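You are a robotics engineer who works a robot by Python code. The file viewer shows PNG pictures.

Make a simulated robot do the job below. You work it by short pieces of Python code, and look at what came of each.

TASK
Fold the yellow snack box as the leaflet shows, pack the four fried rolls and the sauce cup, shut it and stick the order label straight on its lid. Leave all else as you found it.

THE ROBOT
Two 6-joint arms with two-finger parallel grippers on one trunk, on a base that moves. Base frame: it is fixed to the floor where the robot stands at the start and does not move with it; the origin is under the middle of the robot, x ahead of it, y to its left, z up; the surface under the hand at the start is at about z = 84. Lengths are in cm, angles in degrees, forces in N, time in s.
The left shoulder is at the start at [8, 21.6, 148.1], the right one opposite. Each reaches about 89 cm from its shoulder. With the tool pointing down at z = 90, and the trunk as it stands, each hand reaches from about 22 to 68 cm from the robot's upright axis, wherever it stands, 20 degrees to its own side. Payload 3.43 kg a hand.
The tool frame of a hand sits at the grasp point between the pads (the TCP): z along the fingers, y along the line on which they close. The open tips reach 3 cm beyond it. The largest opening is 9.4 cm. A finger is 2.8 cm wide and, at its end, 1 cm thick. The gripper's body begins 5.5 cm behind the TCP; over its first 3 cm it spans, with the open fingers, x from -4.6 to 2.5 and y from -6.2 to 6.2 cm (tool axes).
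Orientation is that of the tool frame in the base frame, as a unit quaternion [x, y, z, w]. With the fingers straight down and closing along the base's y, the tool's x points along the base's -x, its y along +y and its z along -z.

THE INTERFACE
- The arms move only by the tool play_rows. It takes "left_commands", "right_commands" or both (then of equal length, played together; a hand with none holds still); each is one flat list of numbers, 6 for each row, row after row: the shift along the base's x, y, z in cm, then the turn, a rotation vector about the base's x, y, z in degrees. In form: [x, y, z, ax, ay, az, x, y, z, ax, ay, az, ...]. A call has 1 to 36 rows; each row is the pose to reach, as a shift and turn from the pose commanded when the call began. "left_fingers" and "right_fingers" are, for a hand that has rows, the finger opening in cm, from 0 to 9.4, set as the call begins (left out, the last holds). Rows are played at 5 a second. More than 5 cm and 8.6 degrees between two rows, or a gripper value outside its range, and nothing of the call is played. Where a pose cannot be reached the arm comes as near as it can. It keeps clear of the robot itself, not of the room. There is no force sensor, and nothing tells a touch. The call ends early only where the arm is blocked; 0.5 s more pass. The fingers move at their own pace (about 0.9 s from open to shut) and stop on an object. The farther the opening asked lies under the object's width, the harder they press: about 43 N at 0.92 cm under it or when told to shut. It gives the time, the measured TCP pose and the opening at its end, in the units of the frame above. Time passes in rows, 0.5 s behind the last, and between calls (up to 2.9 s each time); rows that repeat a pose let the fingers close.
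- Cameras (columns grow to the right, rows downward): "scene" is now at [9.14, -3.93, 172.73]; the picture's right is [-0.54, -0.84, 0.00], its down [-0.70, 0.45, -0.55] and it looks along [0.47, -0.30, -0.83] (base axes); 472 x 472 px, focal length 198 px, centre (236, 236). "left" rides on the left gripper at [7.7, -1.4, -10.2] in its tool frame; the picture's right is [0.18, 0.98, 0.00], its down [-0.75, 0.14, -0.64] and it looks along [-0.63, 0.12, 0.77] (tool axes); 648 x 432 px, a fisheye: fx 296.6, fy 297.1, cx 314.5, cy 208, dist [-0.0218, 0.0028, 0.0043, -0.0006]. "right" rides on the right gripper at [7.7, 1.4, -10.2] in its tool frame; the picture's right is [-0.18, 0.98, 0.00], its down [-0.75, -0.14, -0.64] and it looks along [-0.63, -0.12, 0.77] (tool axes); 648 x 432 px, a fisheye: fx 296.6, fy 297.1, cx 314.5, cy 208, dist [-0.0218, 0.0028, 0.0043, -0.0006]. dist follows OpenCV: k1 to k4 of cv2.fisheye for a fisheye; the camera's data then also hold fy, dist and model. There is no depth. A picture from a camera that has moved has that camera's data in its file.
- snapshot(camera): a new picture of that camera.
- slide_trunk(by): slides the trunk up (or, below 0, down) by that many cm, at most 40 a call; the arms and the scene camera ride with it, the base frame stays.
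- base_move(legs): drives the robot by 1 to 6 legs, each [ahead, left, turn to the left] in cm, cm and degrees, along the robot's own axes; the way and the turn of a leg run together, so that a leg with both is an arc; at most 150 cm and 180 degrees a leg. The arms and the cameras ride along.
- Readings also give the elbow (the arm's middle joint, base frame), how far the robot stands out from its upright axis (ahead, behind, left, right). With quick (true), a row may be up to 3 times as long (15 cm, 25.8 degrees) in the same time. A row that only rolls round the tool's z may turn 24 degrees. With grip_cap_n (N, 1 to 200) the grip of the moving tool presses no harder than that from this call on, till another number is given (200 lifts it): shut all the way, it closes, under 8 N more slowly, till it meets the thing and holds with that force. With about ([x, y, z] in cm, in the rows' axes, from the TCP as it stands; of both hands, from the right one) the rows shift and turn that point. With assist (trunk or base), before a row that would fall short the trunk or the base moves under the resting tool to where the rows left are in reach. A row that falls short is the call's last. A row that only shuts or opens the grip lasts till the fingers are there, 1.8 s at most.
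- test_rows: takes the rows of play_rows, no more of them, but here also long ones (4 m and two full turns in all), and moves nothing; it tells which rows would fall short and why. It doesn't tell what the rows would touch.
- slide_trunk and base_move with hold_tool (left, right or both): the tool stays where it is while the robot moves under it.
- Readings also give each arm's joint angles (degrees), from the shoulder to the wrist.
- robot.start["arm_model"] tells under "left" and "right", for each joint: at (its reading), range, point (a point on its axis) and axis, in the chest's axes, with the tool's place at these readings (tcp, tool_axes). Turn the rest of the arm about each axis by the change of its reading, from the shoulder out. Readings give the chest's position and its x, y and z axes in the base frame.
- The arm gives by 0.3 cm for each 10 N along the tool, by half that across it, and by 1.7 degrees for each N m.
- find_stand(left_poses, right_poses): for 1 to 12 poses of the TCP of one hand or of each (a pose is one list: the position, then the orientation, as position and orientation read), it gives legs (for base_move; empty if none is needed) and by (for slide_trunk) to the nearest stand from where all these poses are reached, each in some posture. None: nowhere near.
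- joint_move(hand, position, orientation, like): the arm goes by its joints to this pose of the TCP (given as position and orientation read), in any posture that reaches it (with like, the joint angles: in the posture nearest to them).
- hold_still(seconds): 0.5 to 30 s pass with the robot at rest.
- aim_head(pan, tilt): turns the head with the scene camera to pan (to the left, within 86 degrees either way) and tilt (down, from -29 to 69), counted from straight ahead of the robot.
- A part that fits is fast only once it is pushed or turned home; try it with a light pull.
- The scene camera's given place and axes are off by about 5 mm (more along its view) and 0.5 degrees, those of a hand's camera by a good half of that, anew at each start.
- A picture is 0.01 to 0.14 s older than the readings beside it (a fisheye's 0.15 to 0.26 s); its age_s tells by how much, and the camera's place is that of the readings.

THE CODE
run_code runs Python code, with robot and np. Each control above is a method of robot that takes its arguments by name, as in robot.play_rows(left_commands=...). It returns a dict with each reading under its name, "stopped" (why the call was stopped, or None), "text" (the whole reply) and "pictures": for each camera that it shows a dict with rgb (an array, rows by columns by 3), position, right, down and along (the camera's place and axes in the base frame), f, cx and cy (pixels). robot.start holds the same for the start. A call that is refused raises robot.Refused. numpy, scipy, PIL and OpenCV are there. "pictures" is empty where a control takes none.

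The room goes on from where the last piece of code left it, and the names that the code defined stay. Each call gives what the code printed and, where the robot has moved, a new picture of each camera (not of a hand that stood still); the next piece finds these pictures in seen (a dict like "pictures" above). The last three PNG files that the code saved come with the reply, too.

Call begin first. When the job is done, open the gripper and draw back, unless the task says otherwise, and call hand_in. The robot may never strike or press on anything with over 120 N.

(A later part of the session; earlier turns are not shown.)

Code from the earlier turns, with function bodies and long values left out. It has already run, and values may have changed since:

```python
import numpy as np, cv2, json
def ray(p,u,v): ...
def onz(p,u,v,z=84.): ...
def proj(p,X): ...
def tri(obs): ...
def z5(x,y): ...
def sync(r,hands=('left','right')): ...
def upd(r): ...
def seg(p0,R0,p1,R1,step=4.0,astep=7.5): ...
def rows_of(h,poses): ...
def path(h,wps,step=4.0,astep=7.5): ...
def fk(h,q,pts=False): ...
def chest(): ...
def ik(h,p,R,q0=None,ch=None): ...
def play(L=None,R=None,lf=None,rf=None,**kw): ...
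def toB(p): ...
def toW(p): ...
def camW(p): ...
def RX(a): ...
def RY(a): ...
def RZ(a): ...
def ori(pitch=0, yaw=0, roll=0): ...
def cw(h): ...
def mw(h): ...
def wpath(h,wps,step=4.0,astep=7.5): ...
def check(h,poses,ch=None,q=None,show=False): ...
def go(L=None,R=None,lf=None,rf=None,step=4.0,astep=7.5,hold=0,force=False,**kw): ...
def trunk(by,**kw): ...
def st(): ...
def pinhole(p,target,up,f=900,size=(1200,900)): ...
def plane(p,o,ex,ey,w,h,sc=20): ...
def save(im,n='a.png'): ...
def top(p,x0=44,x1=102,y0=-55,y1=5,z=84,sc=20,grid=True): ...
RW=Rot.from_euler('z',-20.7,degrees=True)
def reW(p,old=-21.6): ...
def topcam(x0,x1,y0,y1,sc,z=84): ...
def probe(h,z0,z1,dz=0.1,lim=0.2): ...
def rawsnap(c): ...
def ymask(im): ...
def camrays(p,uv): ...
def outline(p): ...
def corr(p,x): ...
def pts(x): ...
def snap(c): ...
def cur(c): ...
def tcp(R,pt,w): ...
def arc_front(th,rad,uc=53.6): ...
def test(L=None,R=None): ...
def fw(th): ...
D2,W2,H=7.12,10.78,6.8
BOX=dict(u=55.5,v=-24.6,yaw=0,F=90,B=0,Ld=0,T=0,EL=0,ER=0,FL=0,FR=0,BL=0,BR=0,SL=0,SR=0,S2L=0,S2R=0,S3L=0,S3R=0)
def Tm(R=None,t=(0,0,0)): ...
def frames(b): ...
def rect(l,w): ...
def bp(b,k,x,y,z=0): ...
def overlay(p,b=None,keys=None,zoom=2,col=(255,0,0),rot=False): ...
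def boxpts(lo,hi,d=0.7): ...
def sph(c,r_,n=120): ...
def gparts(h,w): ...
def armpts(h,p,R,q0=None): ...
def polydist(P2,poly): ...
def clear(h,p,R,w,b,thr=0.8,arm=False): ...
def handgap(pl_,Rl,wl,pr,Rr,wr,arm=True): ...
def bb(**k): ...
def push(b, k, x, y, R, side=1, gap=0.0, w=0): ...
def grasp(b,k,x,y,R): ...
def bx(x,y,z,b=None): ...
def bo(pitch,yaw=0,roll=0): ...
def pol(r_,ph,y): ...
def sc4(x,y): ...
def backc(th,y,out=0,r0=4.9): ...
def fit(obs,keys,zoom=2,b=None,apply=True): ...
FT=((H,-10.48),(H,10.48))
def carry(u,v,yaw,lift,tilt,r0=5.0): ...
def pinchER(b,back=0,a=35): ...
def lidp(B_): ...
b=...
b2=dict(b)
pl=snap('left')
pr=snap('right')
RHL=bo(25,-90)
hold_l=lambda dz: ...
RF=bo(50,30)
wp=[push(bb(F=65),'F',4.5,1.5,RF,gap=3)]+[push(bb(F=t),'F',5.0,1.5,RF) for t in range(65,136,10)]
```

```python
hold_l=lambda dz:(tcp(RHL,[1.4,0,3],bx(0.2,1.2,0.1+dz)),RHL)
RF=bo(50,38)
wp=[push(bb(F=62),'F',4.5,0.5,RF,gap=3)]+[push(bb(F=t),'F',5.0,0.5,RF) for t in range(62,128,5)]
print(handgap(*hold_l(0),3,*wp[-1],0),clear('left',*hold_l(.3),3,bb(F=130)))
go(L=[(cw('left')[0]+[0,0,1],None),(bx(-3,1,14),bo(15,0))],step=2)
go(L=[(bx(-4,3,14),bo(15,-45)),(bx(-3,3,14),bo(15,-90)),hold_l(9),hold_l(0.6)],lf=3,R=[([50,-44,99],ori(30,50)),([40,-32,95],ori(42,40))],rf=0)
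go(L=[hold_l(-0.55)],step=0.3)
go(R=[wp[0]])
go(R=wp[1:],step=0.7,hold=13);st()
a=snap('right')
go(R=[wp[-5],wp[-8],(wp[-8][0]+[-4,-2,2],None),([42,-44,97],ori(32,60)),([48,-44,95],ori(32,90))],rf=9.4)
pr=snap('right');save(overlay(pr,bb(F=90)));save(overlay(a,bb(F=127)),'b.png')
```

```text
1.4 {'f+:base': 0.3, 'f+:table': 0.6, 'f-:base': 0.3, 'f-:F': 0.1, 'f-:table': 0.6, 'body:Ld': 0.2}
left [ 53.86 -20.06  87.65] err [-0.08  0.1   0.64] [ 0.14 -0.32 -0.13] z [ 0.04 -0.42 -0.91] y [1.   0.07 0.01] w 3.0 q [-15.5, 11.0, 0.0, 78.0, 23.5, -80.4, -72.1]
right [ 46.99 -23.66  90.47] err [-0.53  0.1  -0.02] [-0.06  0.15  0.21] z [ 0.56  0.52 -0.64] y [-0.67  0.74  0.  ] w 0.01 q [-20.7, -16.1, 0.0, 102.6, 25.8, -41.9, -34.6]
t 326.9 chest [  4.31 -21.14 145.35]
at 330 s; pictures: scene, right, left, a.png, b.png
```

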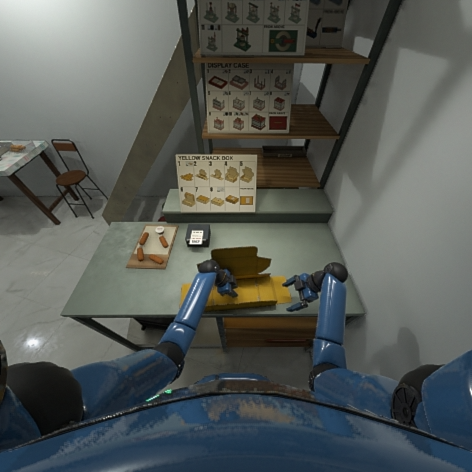

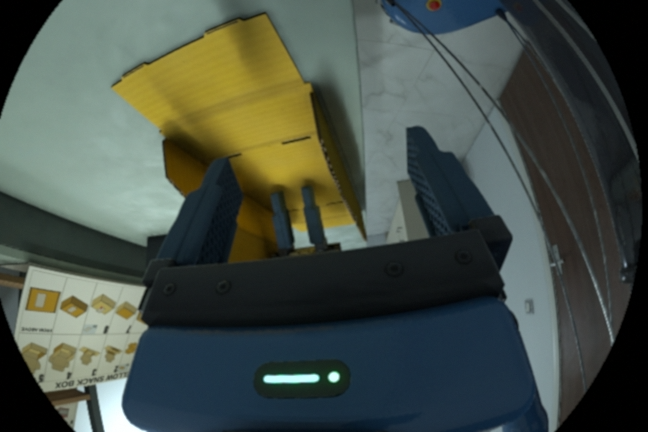

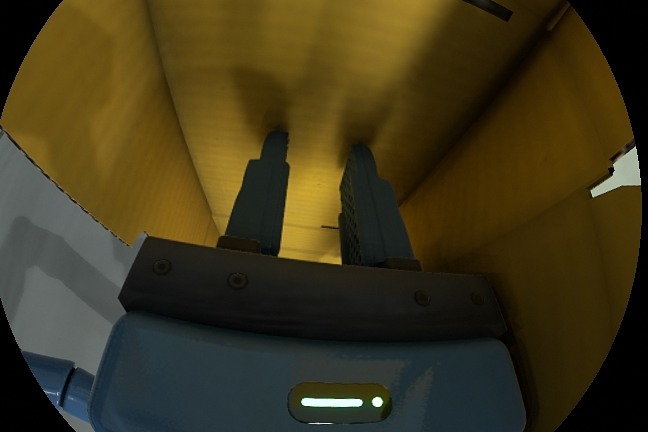

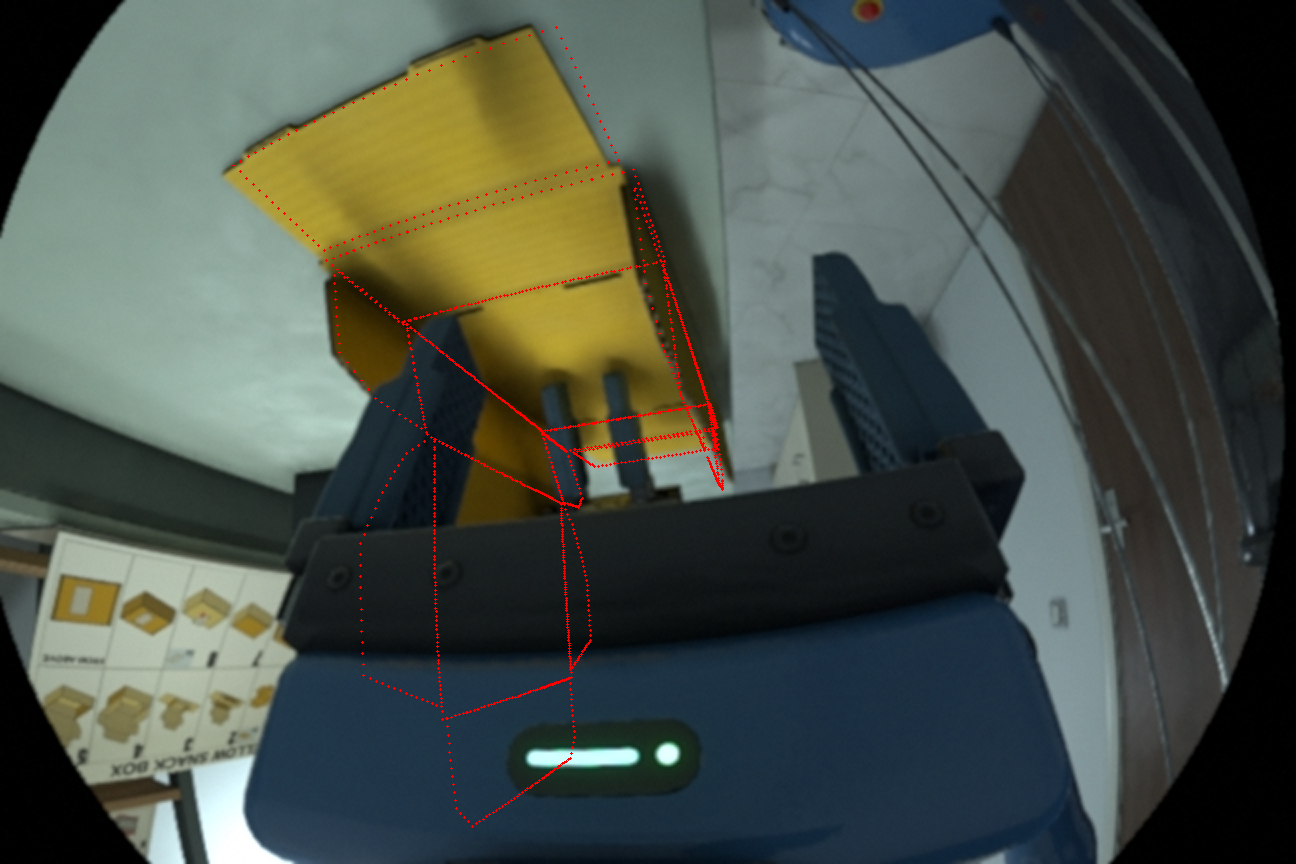

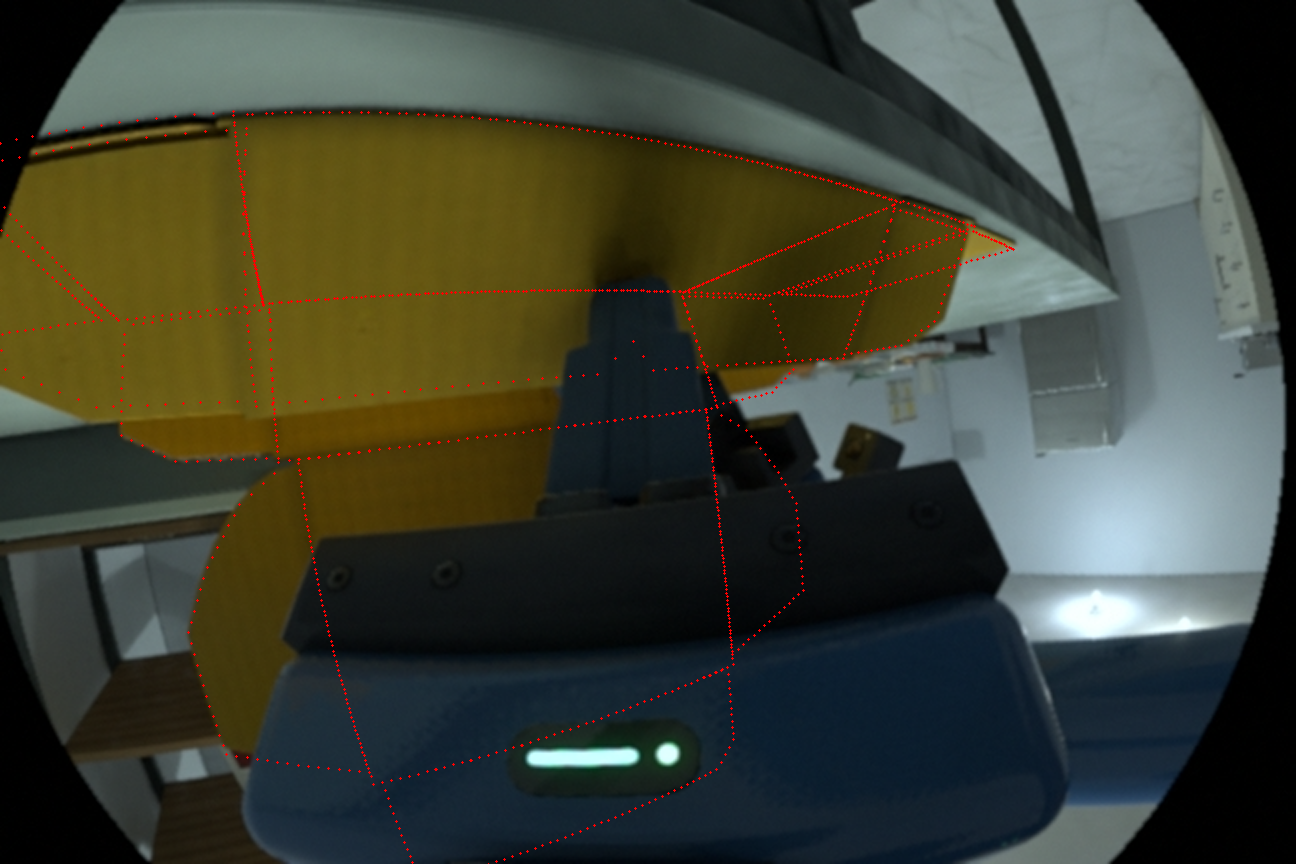

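```python
pl=snap('left');BOX['F']=90
fit([(pr,'S3R',6.55,-6.55,531,27),(pr,'S3R',6.55,6.55,225,174),(pr,'SR',H,-7.25,622,166),(pr,'base',-2.27,-10.2,565,287),(pr,'base',-5.25,-10.2,620,275),(pr,'FR',6.7,-.7,626,187),(pr,'FL',6.7,5,733,478),(pr,'BR',6.7,5,334,355),(pr,'BR',6.7,.7,327,288),
 (pl,'F',*FT,60,315),(pl,'F',*FT,240,478),(pl,'base',5.25,10.2,1020,32),(pl,'B',H,10.2,1185,388)],['u','v','yaw','B','F'])
save(overlay(pl));save(overlay(pr),'b.png')
```

```text
{'u': 53.79, 'v': -21.66, 'yaw': 5.64, 'B': 105.44, 'F': 89.26} res [ 1.3 -2.6 -1.3 -2.6 -0.7 -1.  -1.1 -1.3  0.3 -1.8 -2.1 -1.3 -2.4 -0.2 -0.1 -1.9  0.  -6.2 -1.   0.5 -0.7  0.4 10.7 -9.7]
at 330 s; pictures: a.png, b.png
```

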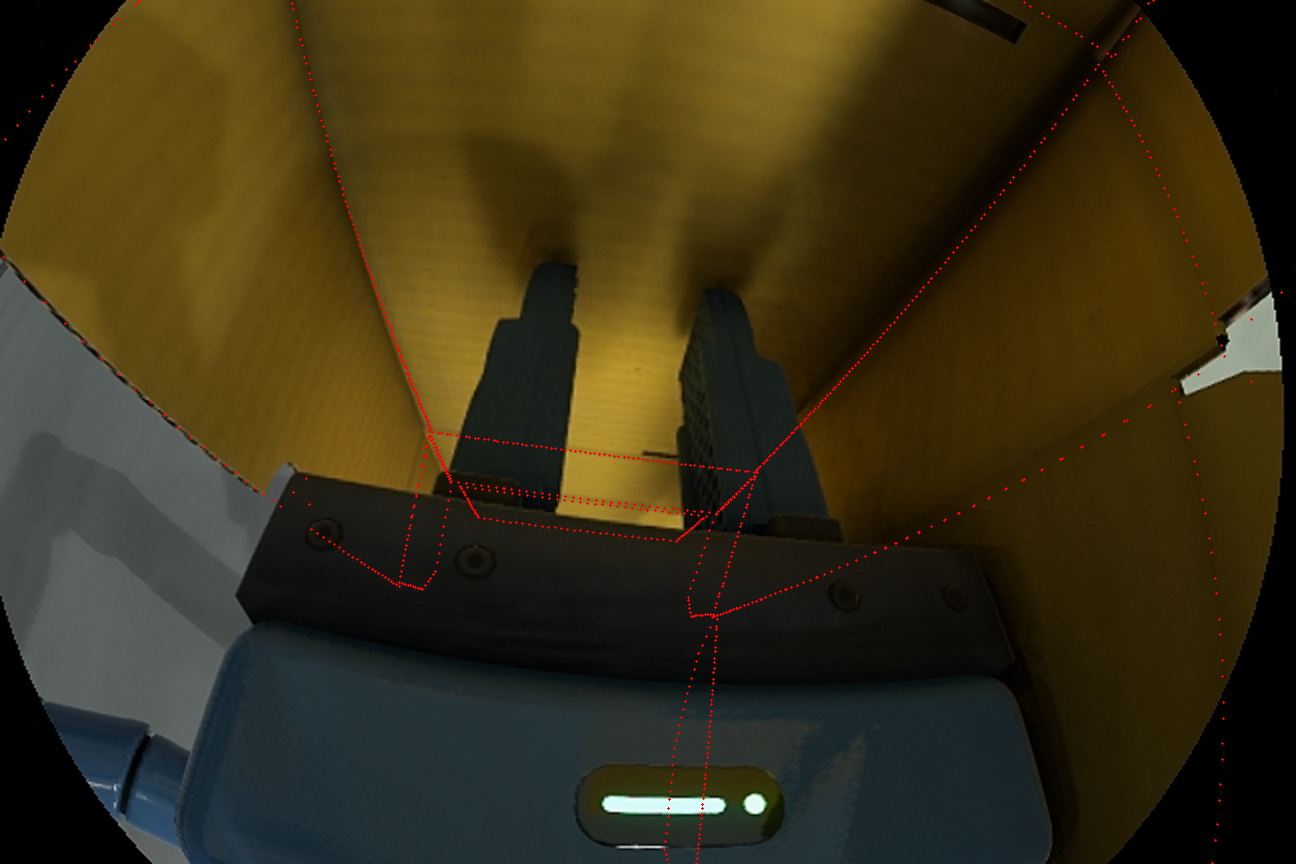

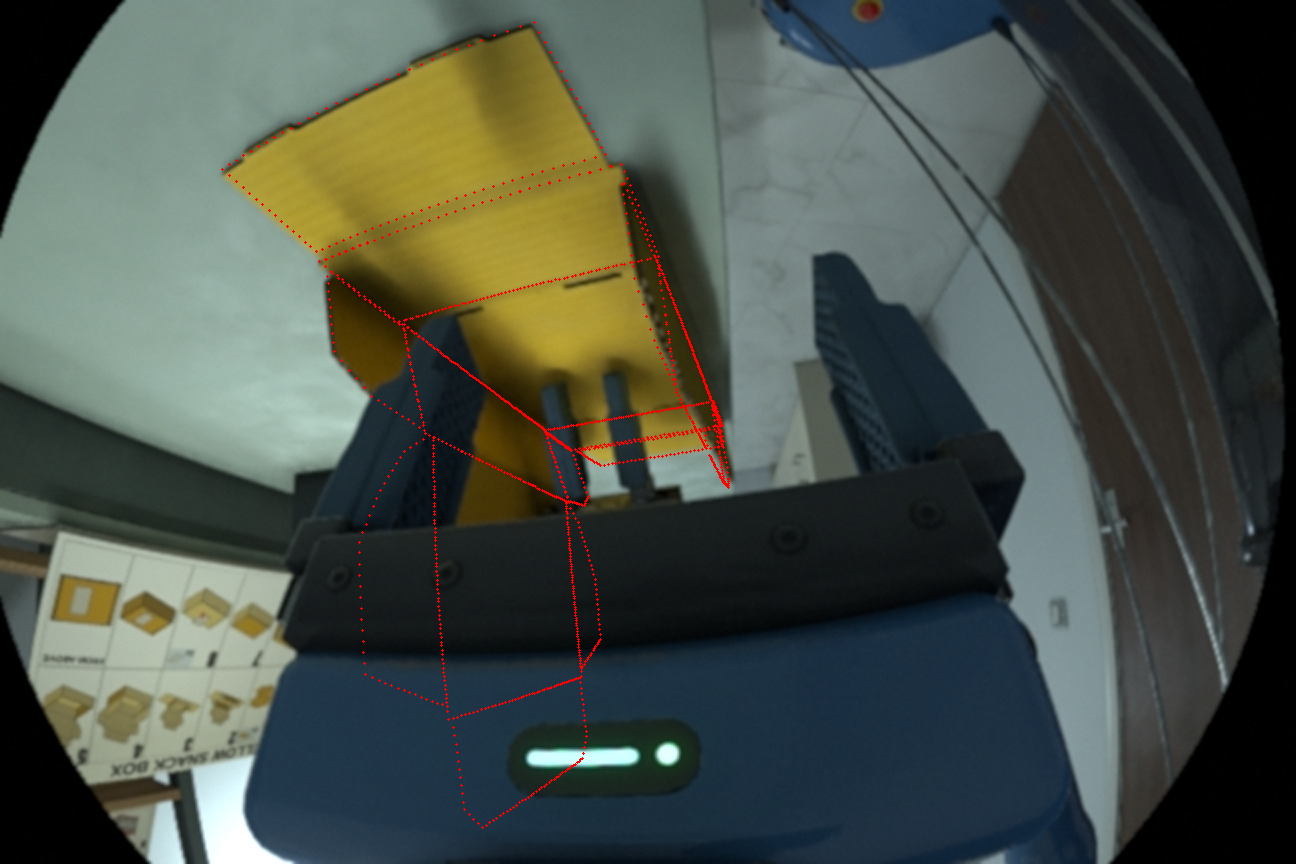

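```python
BOX.update(B=104.5,Ld=-14.5)
RQ=bo(35,35)
def lidback(B_):
    return bb(B=B_,Ld=-14.5-18*min(1,(104.5-B_)/30))
Bs=[104.5,100,95,90,85,80,75,70,66]
wp=[push(BOX,'Ld',8,-5,RQ,side=-1,gap=2.5)]+[push(lidback(t),'Ld',8,-5,RQ,side=-1) for t in Bs]
for (p_,R_),t in zip(wp,[104.5]+Bs):
    print(t,p_,clear('right',p_,R_,0,lidback(t),arm=True),handgap(*mw('left'),3,p_,R_,0),np.round(ik('right',toB(p_),RW*R_)[0]),round(ik('right',toB(p_),RW*R_)[1],2))
```

```text
104.5 [ 54.25 -27.63 101.19] {} 5.0 [-13.  -1.   0. 113.  16. -81. -26.] 0.0
104.5 [ 56.74 -27.38 101.19] {'f+:Ld': 0.6, 'f-:Ld': 0.0} 5.4 [-13.   3.   0. 109.  16. -81. -26.] 0.0
100 [ 58.38 -27.22 101.43] {'f+:Ld': 0.6, 'f-:Ld': 0.0} 6.0 [-13.   6.   0. 106.  16. -81. -27.] 0.0
95 [ 60.24 -27.04 101.46] {'f+:Ld': 0.6, 'f-:Ld': 0.0} 6.9 [-12.   9.   0. 103.  16. -80. -27.] 0.0
90 [ 62.11 -26.85 101.23] {'f+:Ld': 0.5, 'f-:Ld': 0.0} 7.9 [-12.  11.   0.  99.  17. -79. -28.] 0.0
85 [ 63.93 -26.68 100.74] {'f+:Ld': 0.5, 'f-:Ld': 0.0} 8.2 [-12.  14.   0.  94.  17. -77. -29.] 0.0
80 [ 65.66 -26.5  100.  ] {'f+:Ld': 0.5, 'f-:Ld': 0.0} 8.1 [-12.  17.   0.  89.  17. -75. -30.] 0.0
75 [ 67.28 -26.34  99.02] {'f+:Ld': 0.4, 'f-:Ld': 0.0} 8.3 [-11.  19.   0.  84.  17. -72. -31.] 0.0
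70 [ 68.37 -26.24  98.29] {'f+:Ld': 0.4, 'f-:Ld': 0.0} 8.6 [-11.  21.   0.  80.  18. -70. -31.] 0.0
66 [ 69.13 -26.16  97.73] {'f+:Ld': 0.3, 'f-:Ld': 0.0} 8.9 [-11.  22.   0.  77.  18. -69. -32.] 0.0
at 330 s; pictures: none, as the robot has not moved
```

```python
go(R=[([50,-38,101],ori(33,55)),wp[0]],rf=0)
go(R=wp[1:-1],step=0.8,hold=4);st()
pl=snap('left');save(overlay(pl,lidback(70)),'b.png')
go(R=wp[-3::-2]+[wp[0]],step=1.5)
go(R=[([50,-38,101],ori(33,55)),([57,-46,96],ori(45,92))],rf=9.4)
pr=snap('right');pl=snap('left');save(overlay(pr,bb(B=92)));save(overlay(pl,bb(B=92)),'c.png')
```

```text
left [ 53.86 -20.07  87.65] err [-0.08  0.09  0.64] [ 0.16 -0.33 -0.19] z [ 0.04 -0.42 -0.91] y [1.   0.07 0.01] w 3.0 q [-15.5, 11.0, 0.0, 78.0, 23.5, -80.5, -72.0]
right [ 68.33 -26.07  98.21] err [-0.04  0.17 -0.08] [ 0.07 -0.12  0.36] z [ 0.43  0.38 -0.82] y [-0.66  0.75 -0.  ] w 0.0 q [-11.5, 20.5, 0.0, 80.1, 17.9, -70.2, -31.6]
t 339.5 chest [  4.36 -21.13 145.35]
at 345 s; pictures: scene, right, b.png, a.png, c.png
```

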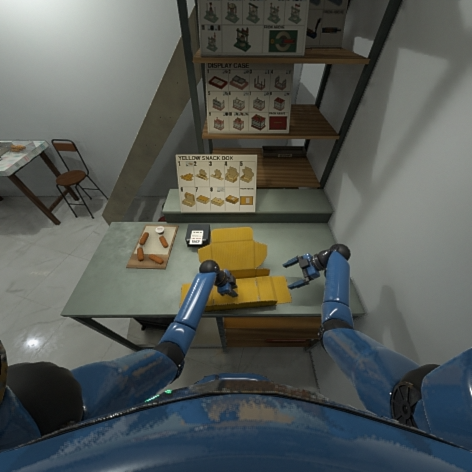

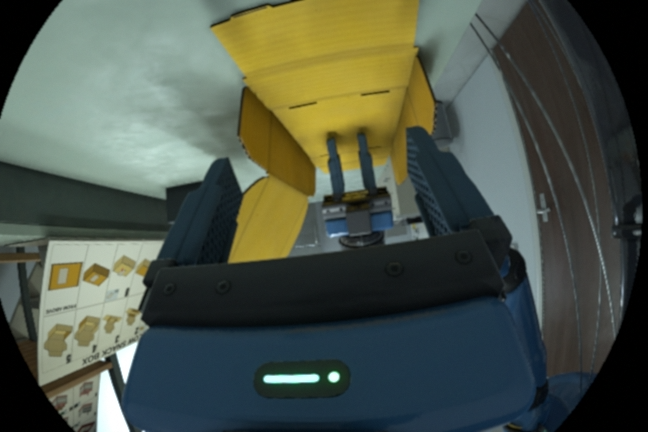

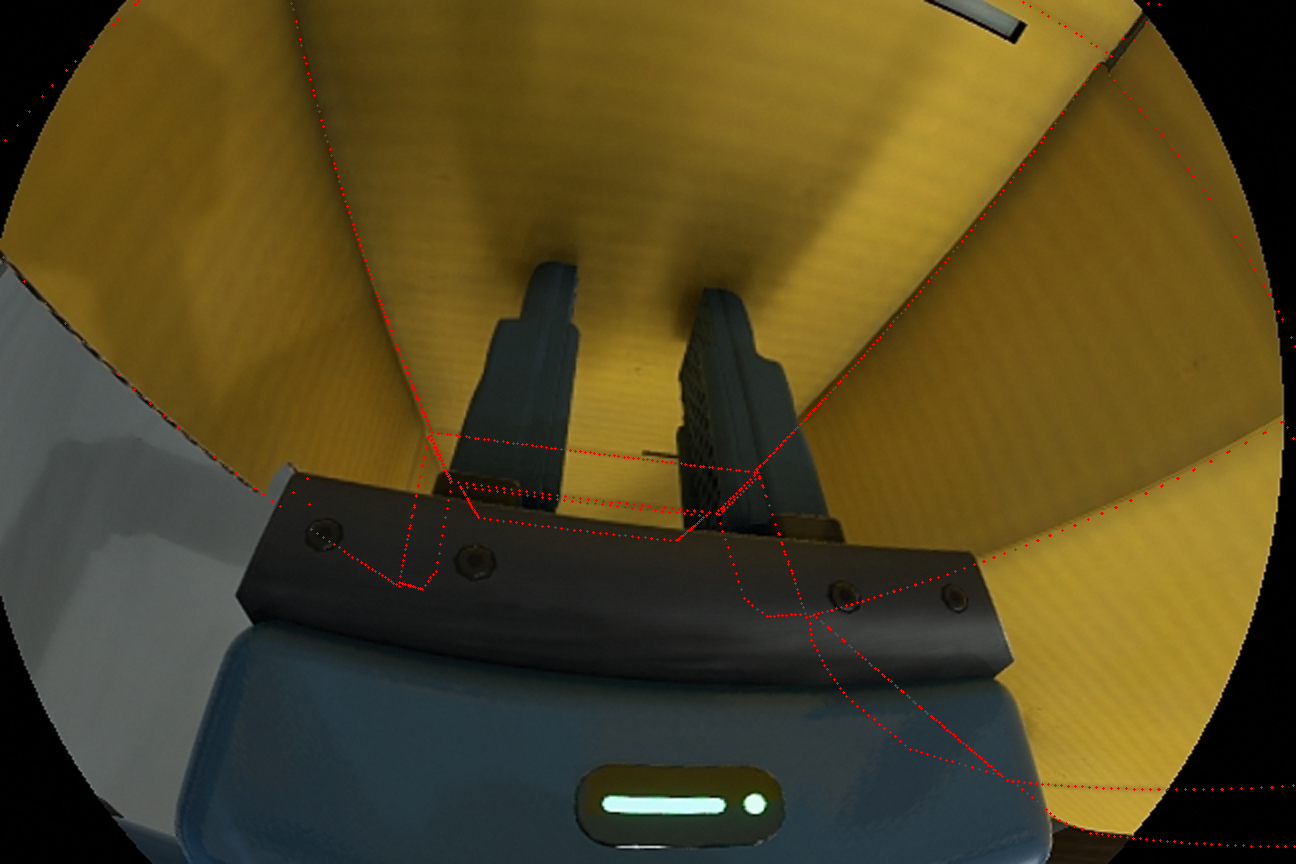

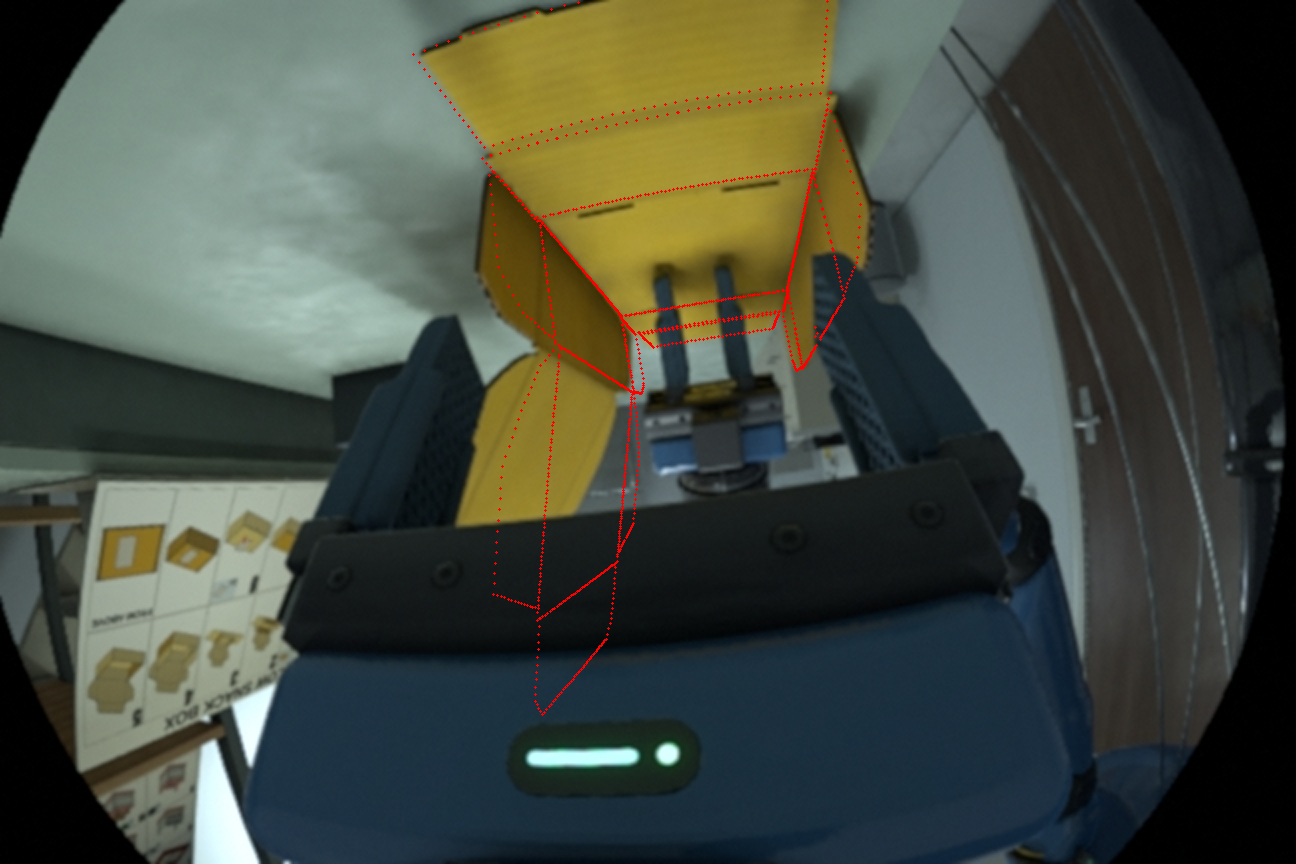

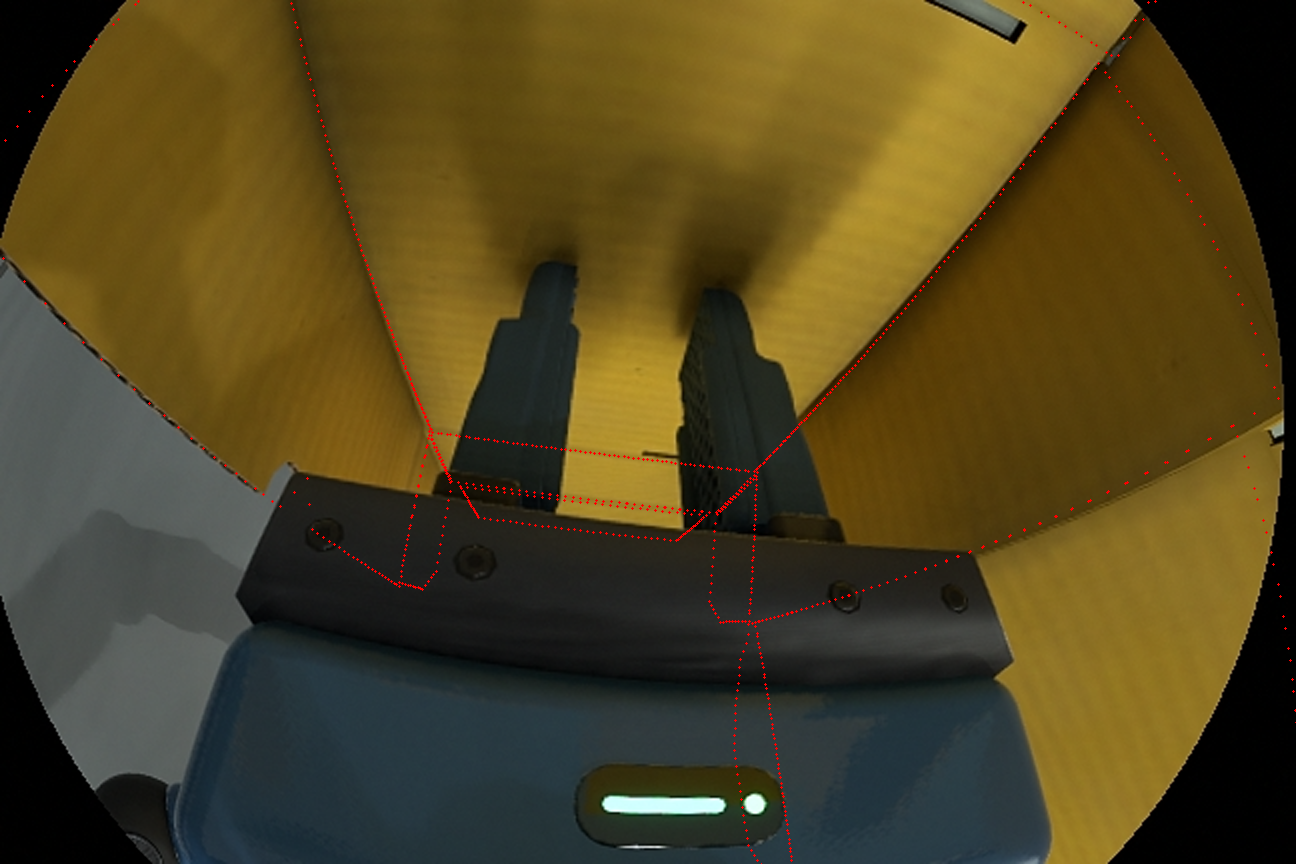

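```python
BOX.update(B=87,Ld=-28)
fit([(pr,'BR',6.7,5,479,270),(pr,'B',H,-10.2,545,347),(pr,'B',H,10.48,627,392),(pr,'ER',4.4,3.6,486,388),(pr,'EL',5.85,-6,604,455),(pl,'B',H,9.7,1270,432)],['B','Ld'])
RHL=bo(5,0)
hold_l=lambda dz,y=3.5:(tcp(RHL,[1.4,0,3],bx(-2.5,y,0.1+dz)),RHL)
def flap_path(k,sgn,tmax=128,t0=0,pitch=45):
    # sgn=-1 right side, +1 left side
    out=[];hy={'FL':1,'FR':-1,'BL':-1,'BR':1}[k]
    for t in [None]+list(np.arange(t0,tmax,8))+[tmax]:
        tt=t0 if t is None else t
        yaw=-sgn*(90-(np.interp(tt,[40,110],[0,15]) if k[0]=='B' else 0))
        b=bb(**{k:tt});out.append((push(b,k,4.7,hy*3.0,bo(pitch,yaw),gap=1.5 if t is None else 0),b))
    return out
for k in('FR','BR'):
    for (p_,R_),b in flap_path(k,-1)[::3]+flap_path(k,-1)[-1:]:
        print(k,b[k],p_,clear('right',p_,R_,0,b,arm=True),clear('left',*hold_l(.3),9.4,b),handgap(*hold_l(0),9.4,p_,R_,0),np.round(ik('right',toB(p_),RW*R_)[0]))
```

```text
{'B': 85.47, 'Ld': -31.92} res [ 2.8 -0.2 -1.3 -0.2 -1.3  1.1 -5.5  7.2  0.1  1.5 -8.5 -0.7]
FR 0 [ 45.75 -39.84  89.24] {} {'f+:base': 0.3, 'f+:table': 0.6, 'f-:base': 0.3, 'f-:table': 0.6} 13.1 [  17.    3.    0.   84.   42. -104. -110.]
FR 16 [ 48.37 -39.78  89.27] {'f-:FR': 0.0} {'f+:base': 0.3, 'f+:table': 0.6, 'f-:base': 0.3, 'f-:table': 0.6} 12.3 [  16.    7.    0.   79.   42. -103. -109.]
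FR 40 [ 50.19 -39.29  89.29] {'f+:FR': 0.8, 'f-:FR': 0.0} {'f+:base': 0.3, 'f+:table': 0.6, 'f-:base': 0.3, 'f-:table': 0.6} 11.7 [  15.   10.    0.   75.   42. -101. -109.]
FR 64 [ 51.8  -37.9   89.32] {'f+:FR': 0.5, 'f-:FR': 0.0} {'f+:base': 0.3, 'f+:table': 0.6, 'f-:base': 0.3, 'f-:table': 0.6} 10.4 [  12.   12.    0.   72.   43.  -99. -107.]
FR 88 [ 52.67 -35.75  89.33] {'f+:FR': 0.1, 'f-:FR': 0.0} {'f+:base': 0.3, 'f+:table': 0.6, 'f-:base': 0.3, 'f-:table': 0.6} 8.3 [   9.   13.    0.   71.   43.  -97. -105.]
FR 112 [ 52.72 -33.97  89.33] {'f+:FR': 0.0, 'f-:FR': 0.4} {'f+:base': 0.3, 'f+:table': 0.6, 'f-:base': 0.3, 'f-:table': 0.6} 6.5 [   7.   12.    0.   72.   44.  -95. -104.]
FR 128 [ 52.35 -32.75  89.33] {'f+:FR': 0.0, 'f-:FR': 0.6} {'f+:base': 0.3, 'f+:table': 0.6, 'f-:base': 0.3, 'f-:table': 0.6} 5.3 [   5.   11.    0.   73.   44.  -94. -102.]
BR 0 [ 65.49 -37.89  89.05] {} {'f+:base': 0.3, 'f+:table': 0.6, 'f-:base': 0.3, 'f-:table': 0.6} 14.8 [   9.   47.    0.   12.   44.  -77. -122.]
BR 16 [ 62.91 -38.36  89.26] {'f+:BR': 0.0} {'f+:base': 0.3, 'f+:table': 0.6, 'f-:base': 0.3, 'f-:table': 0.6} 13.5 [  10.   38.    0.   30.   43.  -86. -117.]
BR 40 [ 61.01 -38.25  89.4 ] {'f+:BR': 0.0, 'f-:BR': 0.8} {'f+:base': 0.3, 'f+:table': 0.6, 'f-:base': 0.3, 'f-:table': 0.6} 12.5 [  10.   31.    0.   43.   43.  -90. -113.]
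BR 64 [ 58.97 -37.24  89.54] {'f+:BR': 0.0, 'f-:BR': 0.5} {'f+:base': 0.3, 'f+:table': 0.6, 'f-:base': 0.3, 'f-:table': 0.6} 10.7 [  10.   22.    0.   57.   44.  -91. -105.]
BR 88 [ 57.5  -35.4   89.63] {'f+:BR': 0.0, 'f-:BR': 0.2} {'f+:base': 0.3, 'f+:table': 0.6, 'f-:base': 0.3, 'f-:table': 0.6} 8.5 [  8.  16.   0.  67.  45. -88. -98.]
BR 112 [ 56.97 -33.28  89.64] {'f+:BR': 0.1, 'f-:BR': 0.0} {'f+:base': 0.3, 'f+:table': 0.6, 'f-:base': 0.3, 'f-:table': 0.6} 6.4 [  6.  13.   0.  72.  45. -84. -92.]
BR 128 [ 57.11 -32.1   89.62] {'f+:BR': 0.4, 'f-:BR': 0.0} {'f+:base': 0.3, 'f+:table': 0.6, 'f-:base': 0.3, 'f-:table': 0.6} 5.4 [  4.  13.   0.  72.  45. -83. -91.]
at 345 s; pictures: none, as the robot has not moved
```

```python
go(L=[(cw('left')[0]+[0,0,1],None),(bx(-1,3,15),bo(20,-80)),(bx(-3,3.5,15),bo(18,0))],R=[([52,-48,100],ori(40,92))],rf=0)
trunk(-3)
go(L=[hold_l(7),hold_l(0.6)],lf=9.4)
go(L=[hold_l(-0.5)],step=0.3)
def do_flap(h,k,sgn,tmax=128,t0=0,holdn=8):
    P=[x[0] for x in flap_path(k,sgn,tmax,t0)];K=h[0].upper()
    ax=P[0][1].apply([0,0,-1])
    go(**{K:[(P[0][0]+ax*6,P[0][1]),P[0]]},step=2.5)
    go(**{K:P[1:]},step=0.7,hold=holdn);st()
    a=snap(h)
    go(**{K:[P[-3],P[-6],(P[-6][0]+bx(0,sgn*5,0)-bx(0,0,0),None)]},step=1.5)
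    return a
a=do_flap('right','FR',-1)
go(R=[(bx(0,-24,11),bo(40,90))],rf=9.4)
pr=snap('right');save(overlay(a,bb(FR=128)),'b.png');save(overlay(pr,bb(FR=90)));save(overlay(snap('left'),bb(FR=90)),'c.png')
```

```text
0 [  22.   18.    0.   81.   42. -113. -103.] 0.0
1 [  24.   13.    0.   91.   41. -115. -101.] 1.2
Traceback (most recent call last):
  File "code67", line 2, in <module>
    go(L=[(cw('left')[0]+[0,0,1],None),(bx(-1,3,15),bo(20,-80)),(bx(-3,3.5,15),bo(18,0))],R=[([52,-48,100],ori(40,92))],rf=0)
    ~~^^^^^^^^^^^^^^^^^^^^^^^^^^^^^^^^^^^^^^^^^^^^^^^^^^^^^^^^^^^^^^^^^^^^^^^^^^^^^^^^^^^^^^^^^^^^^^^^^^^^^^^^^^^^^^^^^^^^^^^
  File "code7", line 28, in go
    check(h,x,show=True);raise RuntimeError('unreachable %s %.2f jump %.0f'%(h,e,j))
                         ^^^^^^^^^^^^^^^^^^^^^^^^^^^^^^^^^^^^^^^^^^^^^^^^^^^^^^^^^^^
RuntimeError: unreachable right 1.20 jump 10
at 345 s; pictures: none, as the robot has not moved
```

```python
go(L=[(cw('left')[0]+[0,0,1],None),(bx(-1,3,15),bo(20,-80)),(bx(-3,3.5,15),bo(18,0))],R=[([54,-46,97],ori(45,85))],rf=0)
trunk(-3)
go(L=[hold_l(7),hold_l(0.6)],lf=9.4)
go(L=[hold_l(-0.5)],step=0.3)
def do_flap(h,k,sgn,tmax=128,t0=0,holdn=8):
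    P=[x[0] for x in flap_path(k,sgn,tmax,t0)];K=h[0].upper()
    ax=P[0][1].apply([0,0,-1])
    go(**{K:[(P[0][0]+ax*5,P[0][1]),P[0]]},step=2.5)
    go(**{K:P[1:]},step=0.7,hold=holdn);st()
    a=snap(h)
    go(**{K:[P[-3],P[-6],(P[-6][0]+bx(0,sgn*5,0)-bx(0,0,0),None)]},step=1.5)
    return a
a=do_flap('right','FR',-1)
go(R=[(bx(0,-23,9),bo(40,90))],rf=9.4)
pr=snap('right');save(overlay(a,bb(FR=128)),'b.png');save(overlay(pr,bb(FR=90)));save(overlay(snap('left'),bb(FR=90)),'c.png')
```

```text
None [-3.3, -21.32, 142.33]
0 [  23.   11.    0.   86.   45. -110. -100.] 0.0
1 [  23.    9.    0.   89.   44. -112. -102.] 0.0
2 [  22.    7.    0.   91.   44. -114. -103.] 0.0
3 [  22.    4.    0.   94.   44. -115. -105.] 0.26
4 [  20.    3.    0.   92.   43. -112. -106.] 0.0
5 [  17.    2.    0.   90.   43. -108. -106.] 0.0
Traceback (most recent call last):
  File "code68", line 14, in <module>
    a=do_flap('right','FR',-1)
  File "code68", line 9, in do_flap
    go(**{K:[(P[0][0]+ax*5,P[0][1]),P[0]]},step=2.5)
    ~~^^^^^^^^^^^^^^^^^^^^^^^^^^^^^^^^^^^^^^^^^^^^^^
  File "code7", line 28, in go
    check(h,x,show=True);raise RuntimeError('unreachable %s %.2f jump %.0f'%(h,e,j))
                         ^^^^^^^^^^^^^^^^^^^^^^^^^^^^^^^^^^^^^^^^^^^^^^^^^^^^^^^^^^^
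RuntimeError: unreachable right 0.26 jump 4
at 352 s; pictures: scene, right, left
```

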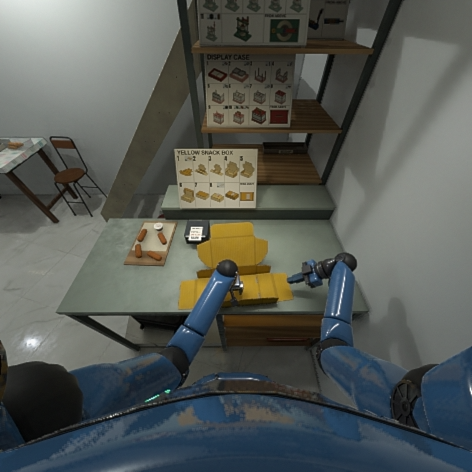

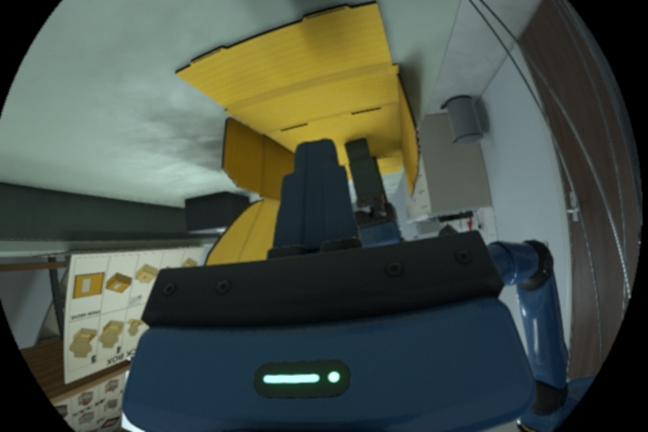

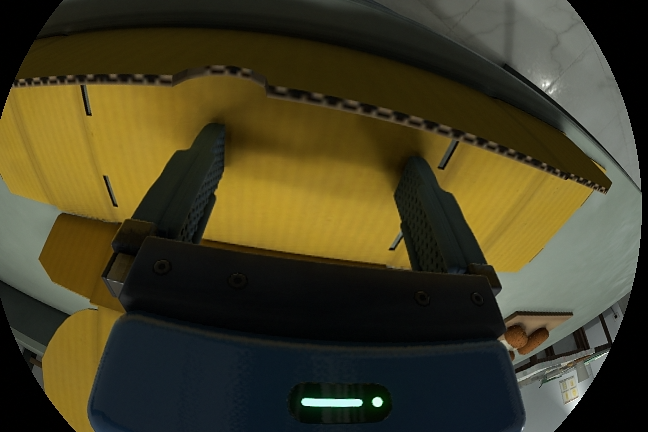

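```python
def flap_path(k,sgn,tmax=128,t0=0,pitch=48):
    out=[];hy={'FL':1,'FR':-1,'BL':-1,'BR':1}[k]
    for t in [None]+list(np.arange(t0,tmax,8))+[tmax]:
        tt=t0 if t is None else t
        yaw=-sgn*(90-(np.interp(tt,[40,110],[0,15]) if k[0]=='B' else np.interp(tt,[20,90],[10,0])))
        b=bb(**{k:tt});out.append((push(b,k,4.7,hy*3.0,bo(pitch,yaw),gap=1.5 if t is None else 0),b))
    return out
def do_flap(h,k,sgn,tmax=128,t0=0,holdn=8):
    P=[x[0] for x in flap_path(k,sgn,tmax,t0)];K=h[0].upper();out=bx(0,sgn*5,0)-bx(0,0,0)
    go(**{K:[(P[0][0]+out,P[0][1]),P[0]]},step=2.5)
    go(**{K:P[1:]},step=0.7,hold=holdn);st()
    a=snap(h)
    go(**{K:[P[-3],P[-6],(P[-6][0]+out*1.4,None)]},step=1.5)
    return a
a=do_flap('right','FR',-1)
go(R=[(bx(0,-23,9),bo(42,85))],rf=9.4)
pr=snap('right');save(overlay(a,bb(FR=128)),'b.png');save(overlay(pr,bb(FR=90)));save(overlay(snap('left'),bb(FR=90)),'c.png')
```

```text
left [ 52.13 -18.12  87.35] err [0.05 0.19 0.49] [ 0.07 -0.07  0.8 ] z [ 0.09  0.01 -1.  ] y [-0.11  0.99  0.  ] w 9.38 q [-25.8, 10.2, 0.0, 87.3, -2.7, -93.3, 32.6]
right [ 52.31 -32.98  89.3 ] err [-0.01 -0.15  0.08] [-0.07 -0.15 -0.03] z [-0.07  0.74 -0.67] y [-1.  -0.1 -0. ] w 0.0 q [6.6, 10.3, 0.0, 78.7, 47.2, -98.9, -99.5]
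t 360.9 chest [  4.37 -21.19 142.33]
at 364 s; pictures: scene, right, b.png, a.png, c.png
```

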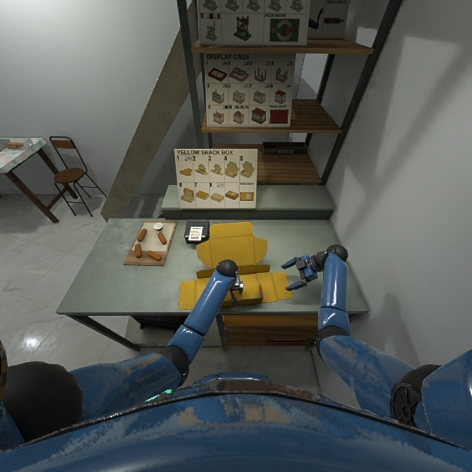

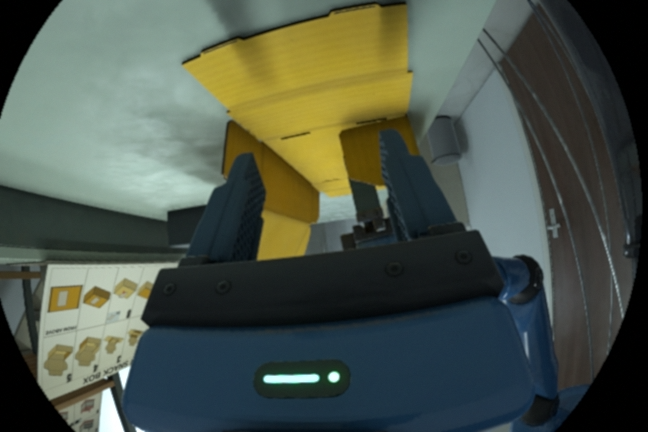

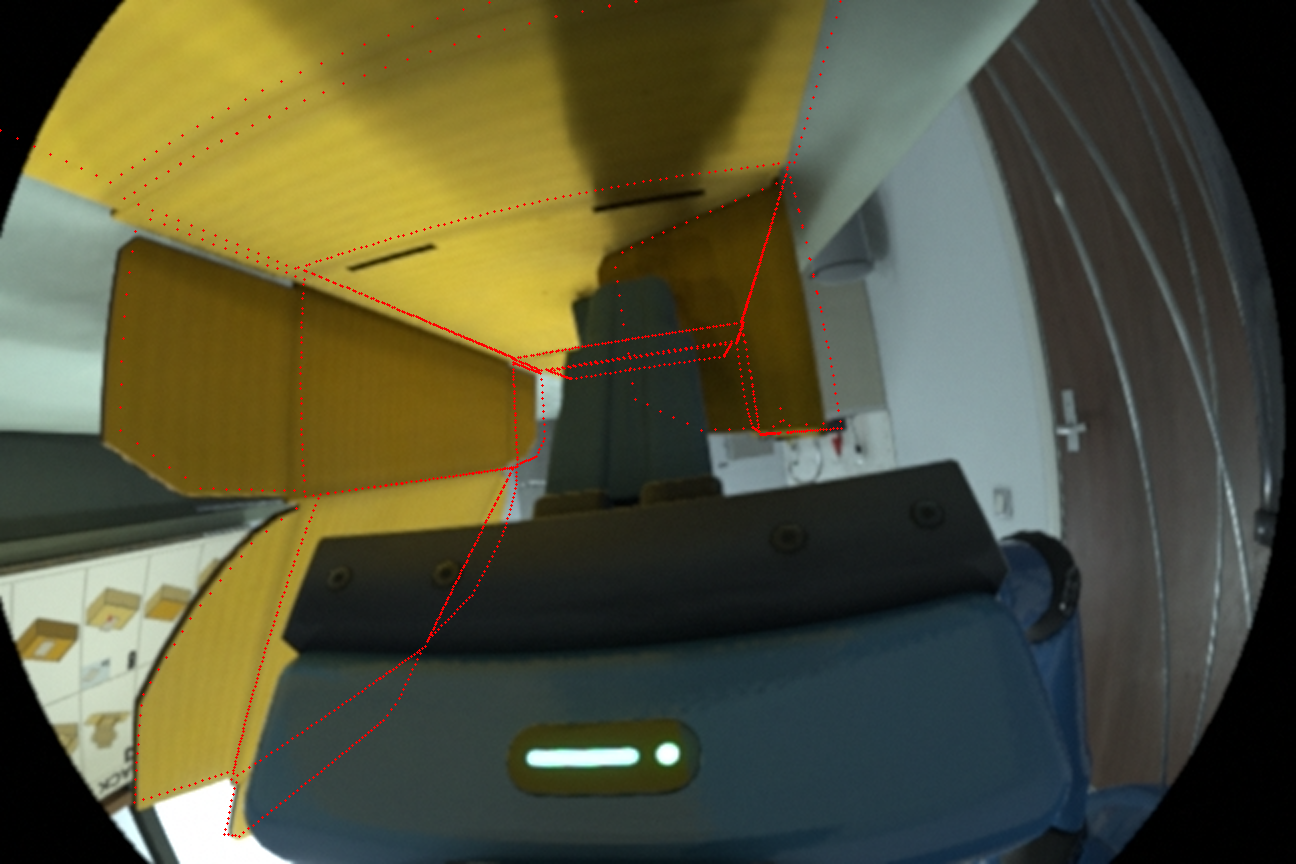

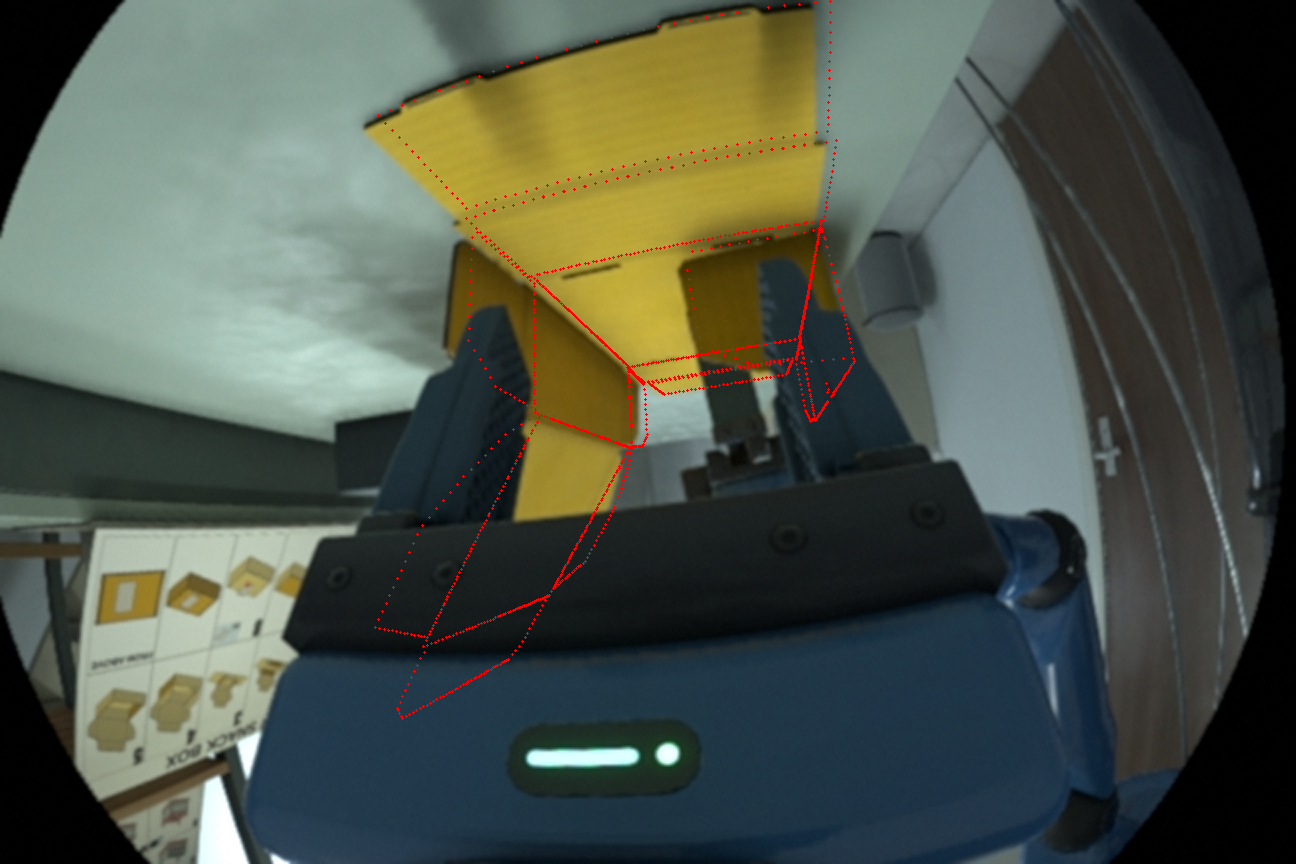

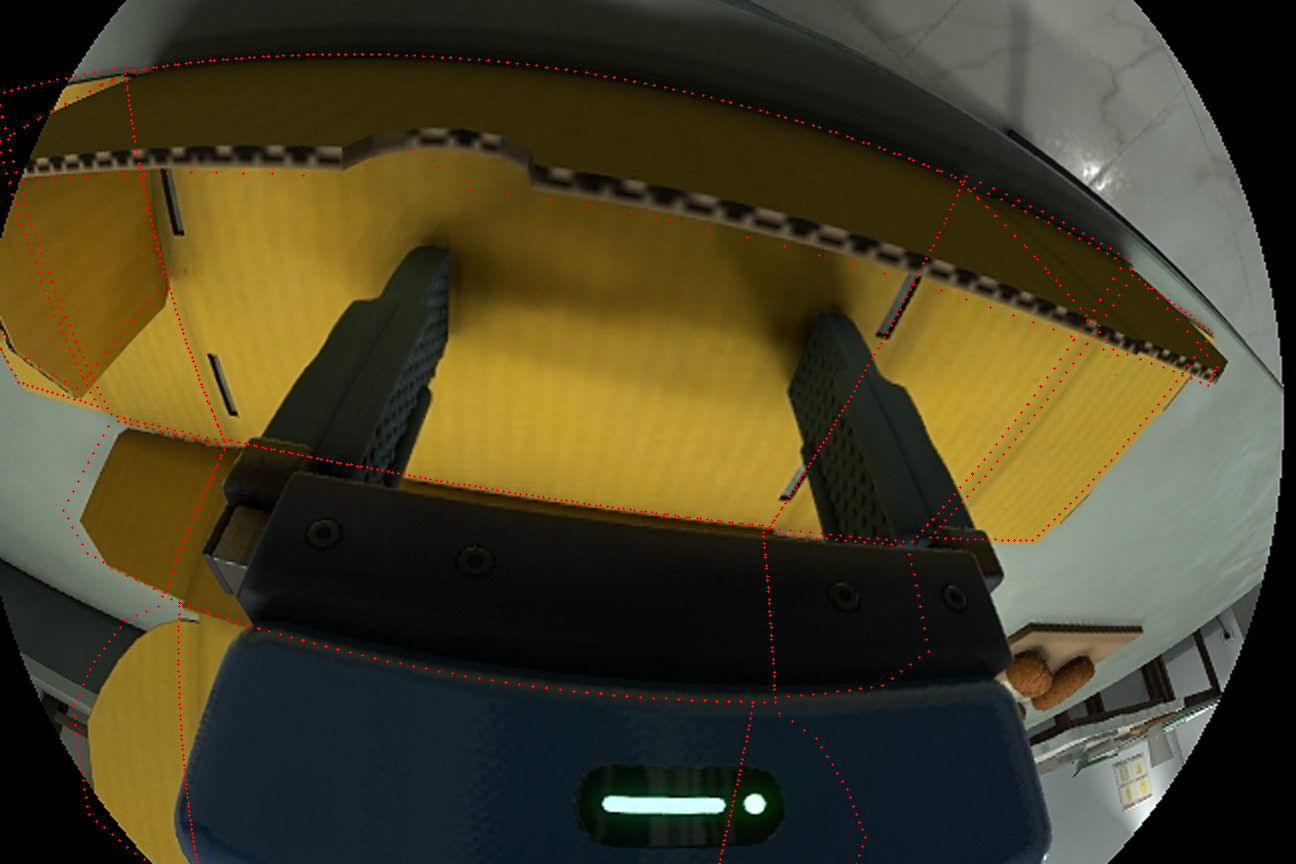

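```python
pl=snap('left');BOX['FR']=90
fit([(pl,'base',-2.27,10.2,884,337),(pl,'base',5.25,10.2,785,498),(pl,'base',-2.27,-10.2,179,236),(pl,'base',2.27,-10.2,213,355),(pl,'base',5.25,-10.2,233,415),(pl,'BR',6.7,5,80,522),(pl,'FR',6.7,-5,80,398),(pl,'F',*FT,250,153),(pl,'F',*FT,750,215),(pr,'S3R',6.55,6.55,366,127),(pr,'S3R',6.55,-6.55,813,7),(pr,'FR',6.7,-.7,681,270)],['u','v','yaw','B','F','FR'])
go(R=[(bx(9,-25,9),bo(48,90))],rf=0)
a=do_flap('right','BR',-1)
go(R=[(bx(0,-23,9),bo(42,85))],rf=9.4,hold=3)
pr=snap('right');pl=snap('left');save(overlay(a,bb(BR=128)),'b.png');save(overlay(pr,bb(BR=90)));save(overlay(pl,bb(BR=90)),'c.png')
```

```text
{'u': 53.95, 'v': -21.21, 'yaw': 6.25, 'B': 81.75, 'F': 85.58, 'FR': 90.08} res [-1.9 -1.6  0.1  0.1 -0.8 -0.2 -1.  -0.9  0.2  0.1 -0.3  0.4 -0.9  1.6  1.7 -0.6  4.3  1.1 -0.2  2.3  0.8  1.6]
0 [  16.   52.    0.   12.   43.  -88. -124.] 0.12
1 [  15.   51.    0.   13.   44.  -85. -124.] 0.72
2 [  14.   49.    0.   13.   44.  -83. -124.] 1.35
3 [  12.   49.    0.   12.   45.  -82. -123.] 0.86
4 [   9.   49.    0.   12.   46.  -81. -122.] 0.43
Traceback (most recent call last):
  File "code70", line 5, in <module>
    a=do_flap('right','BR',-1)
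  File "code69", line 11, in do_flap
    go(**{K:[(P[0][0]+out,P[0][1]),P[0]]},step=2.5)
    ~~^^^^^^^^^^^^^^^^^^^^^^^^^^^^^^^^^^^^^^^^^^^^^
  File "code7", line 28, in go
    check(h,x,show=True);raise RuntimeError('unreachable %s %.2f jump %.0f'%(h,e,j))
                         ^^^^^^^^^^^^^^^^^^^^^^^^^^^^^^^^^^^^^^^^^^^^^^^^^^^^^^^^^^^
RuntimeError: unreachable right 1.35 jump 16
at 366 s; pictures: scene, right
```

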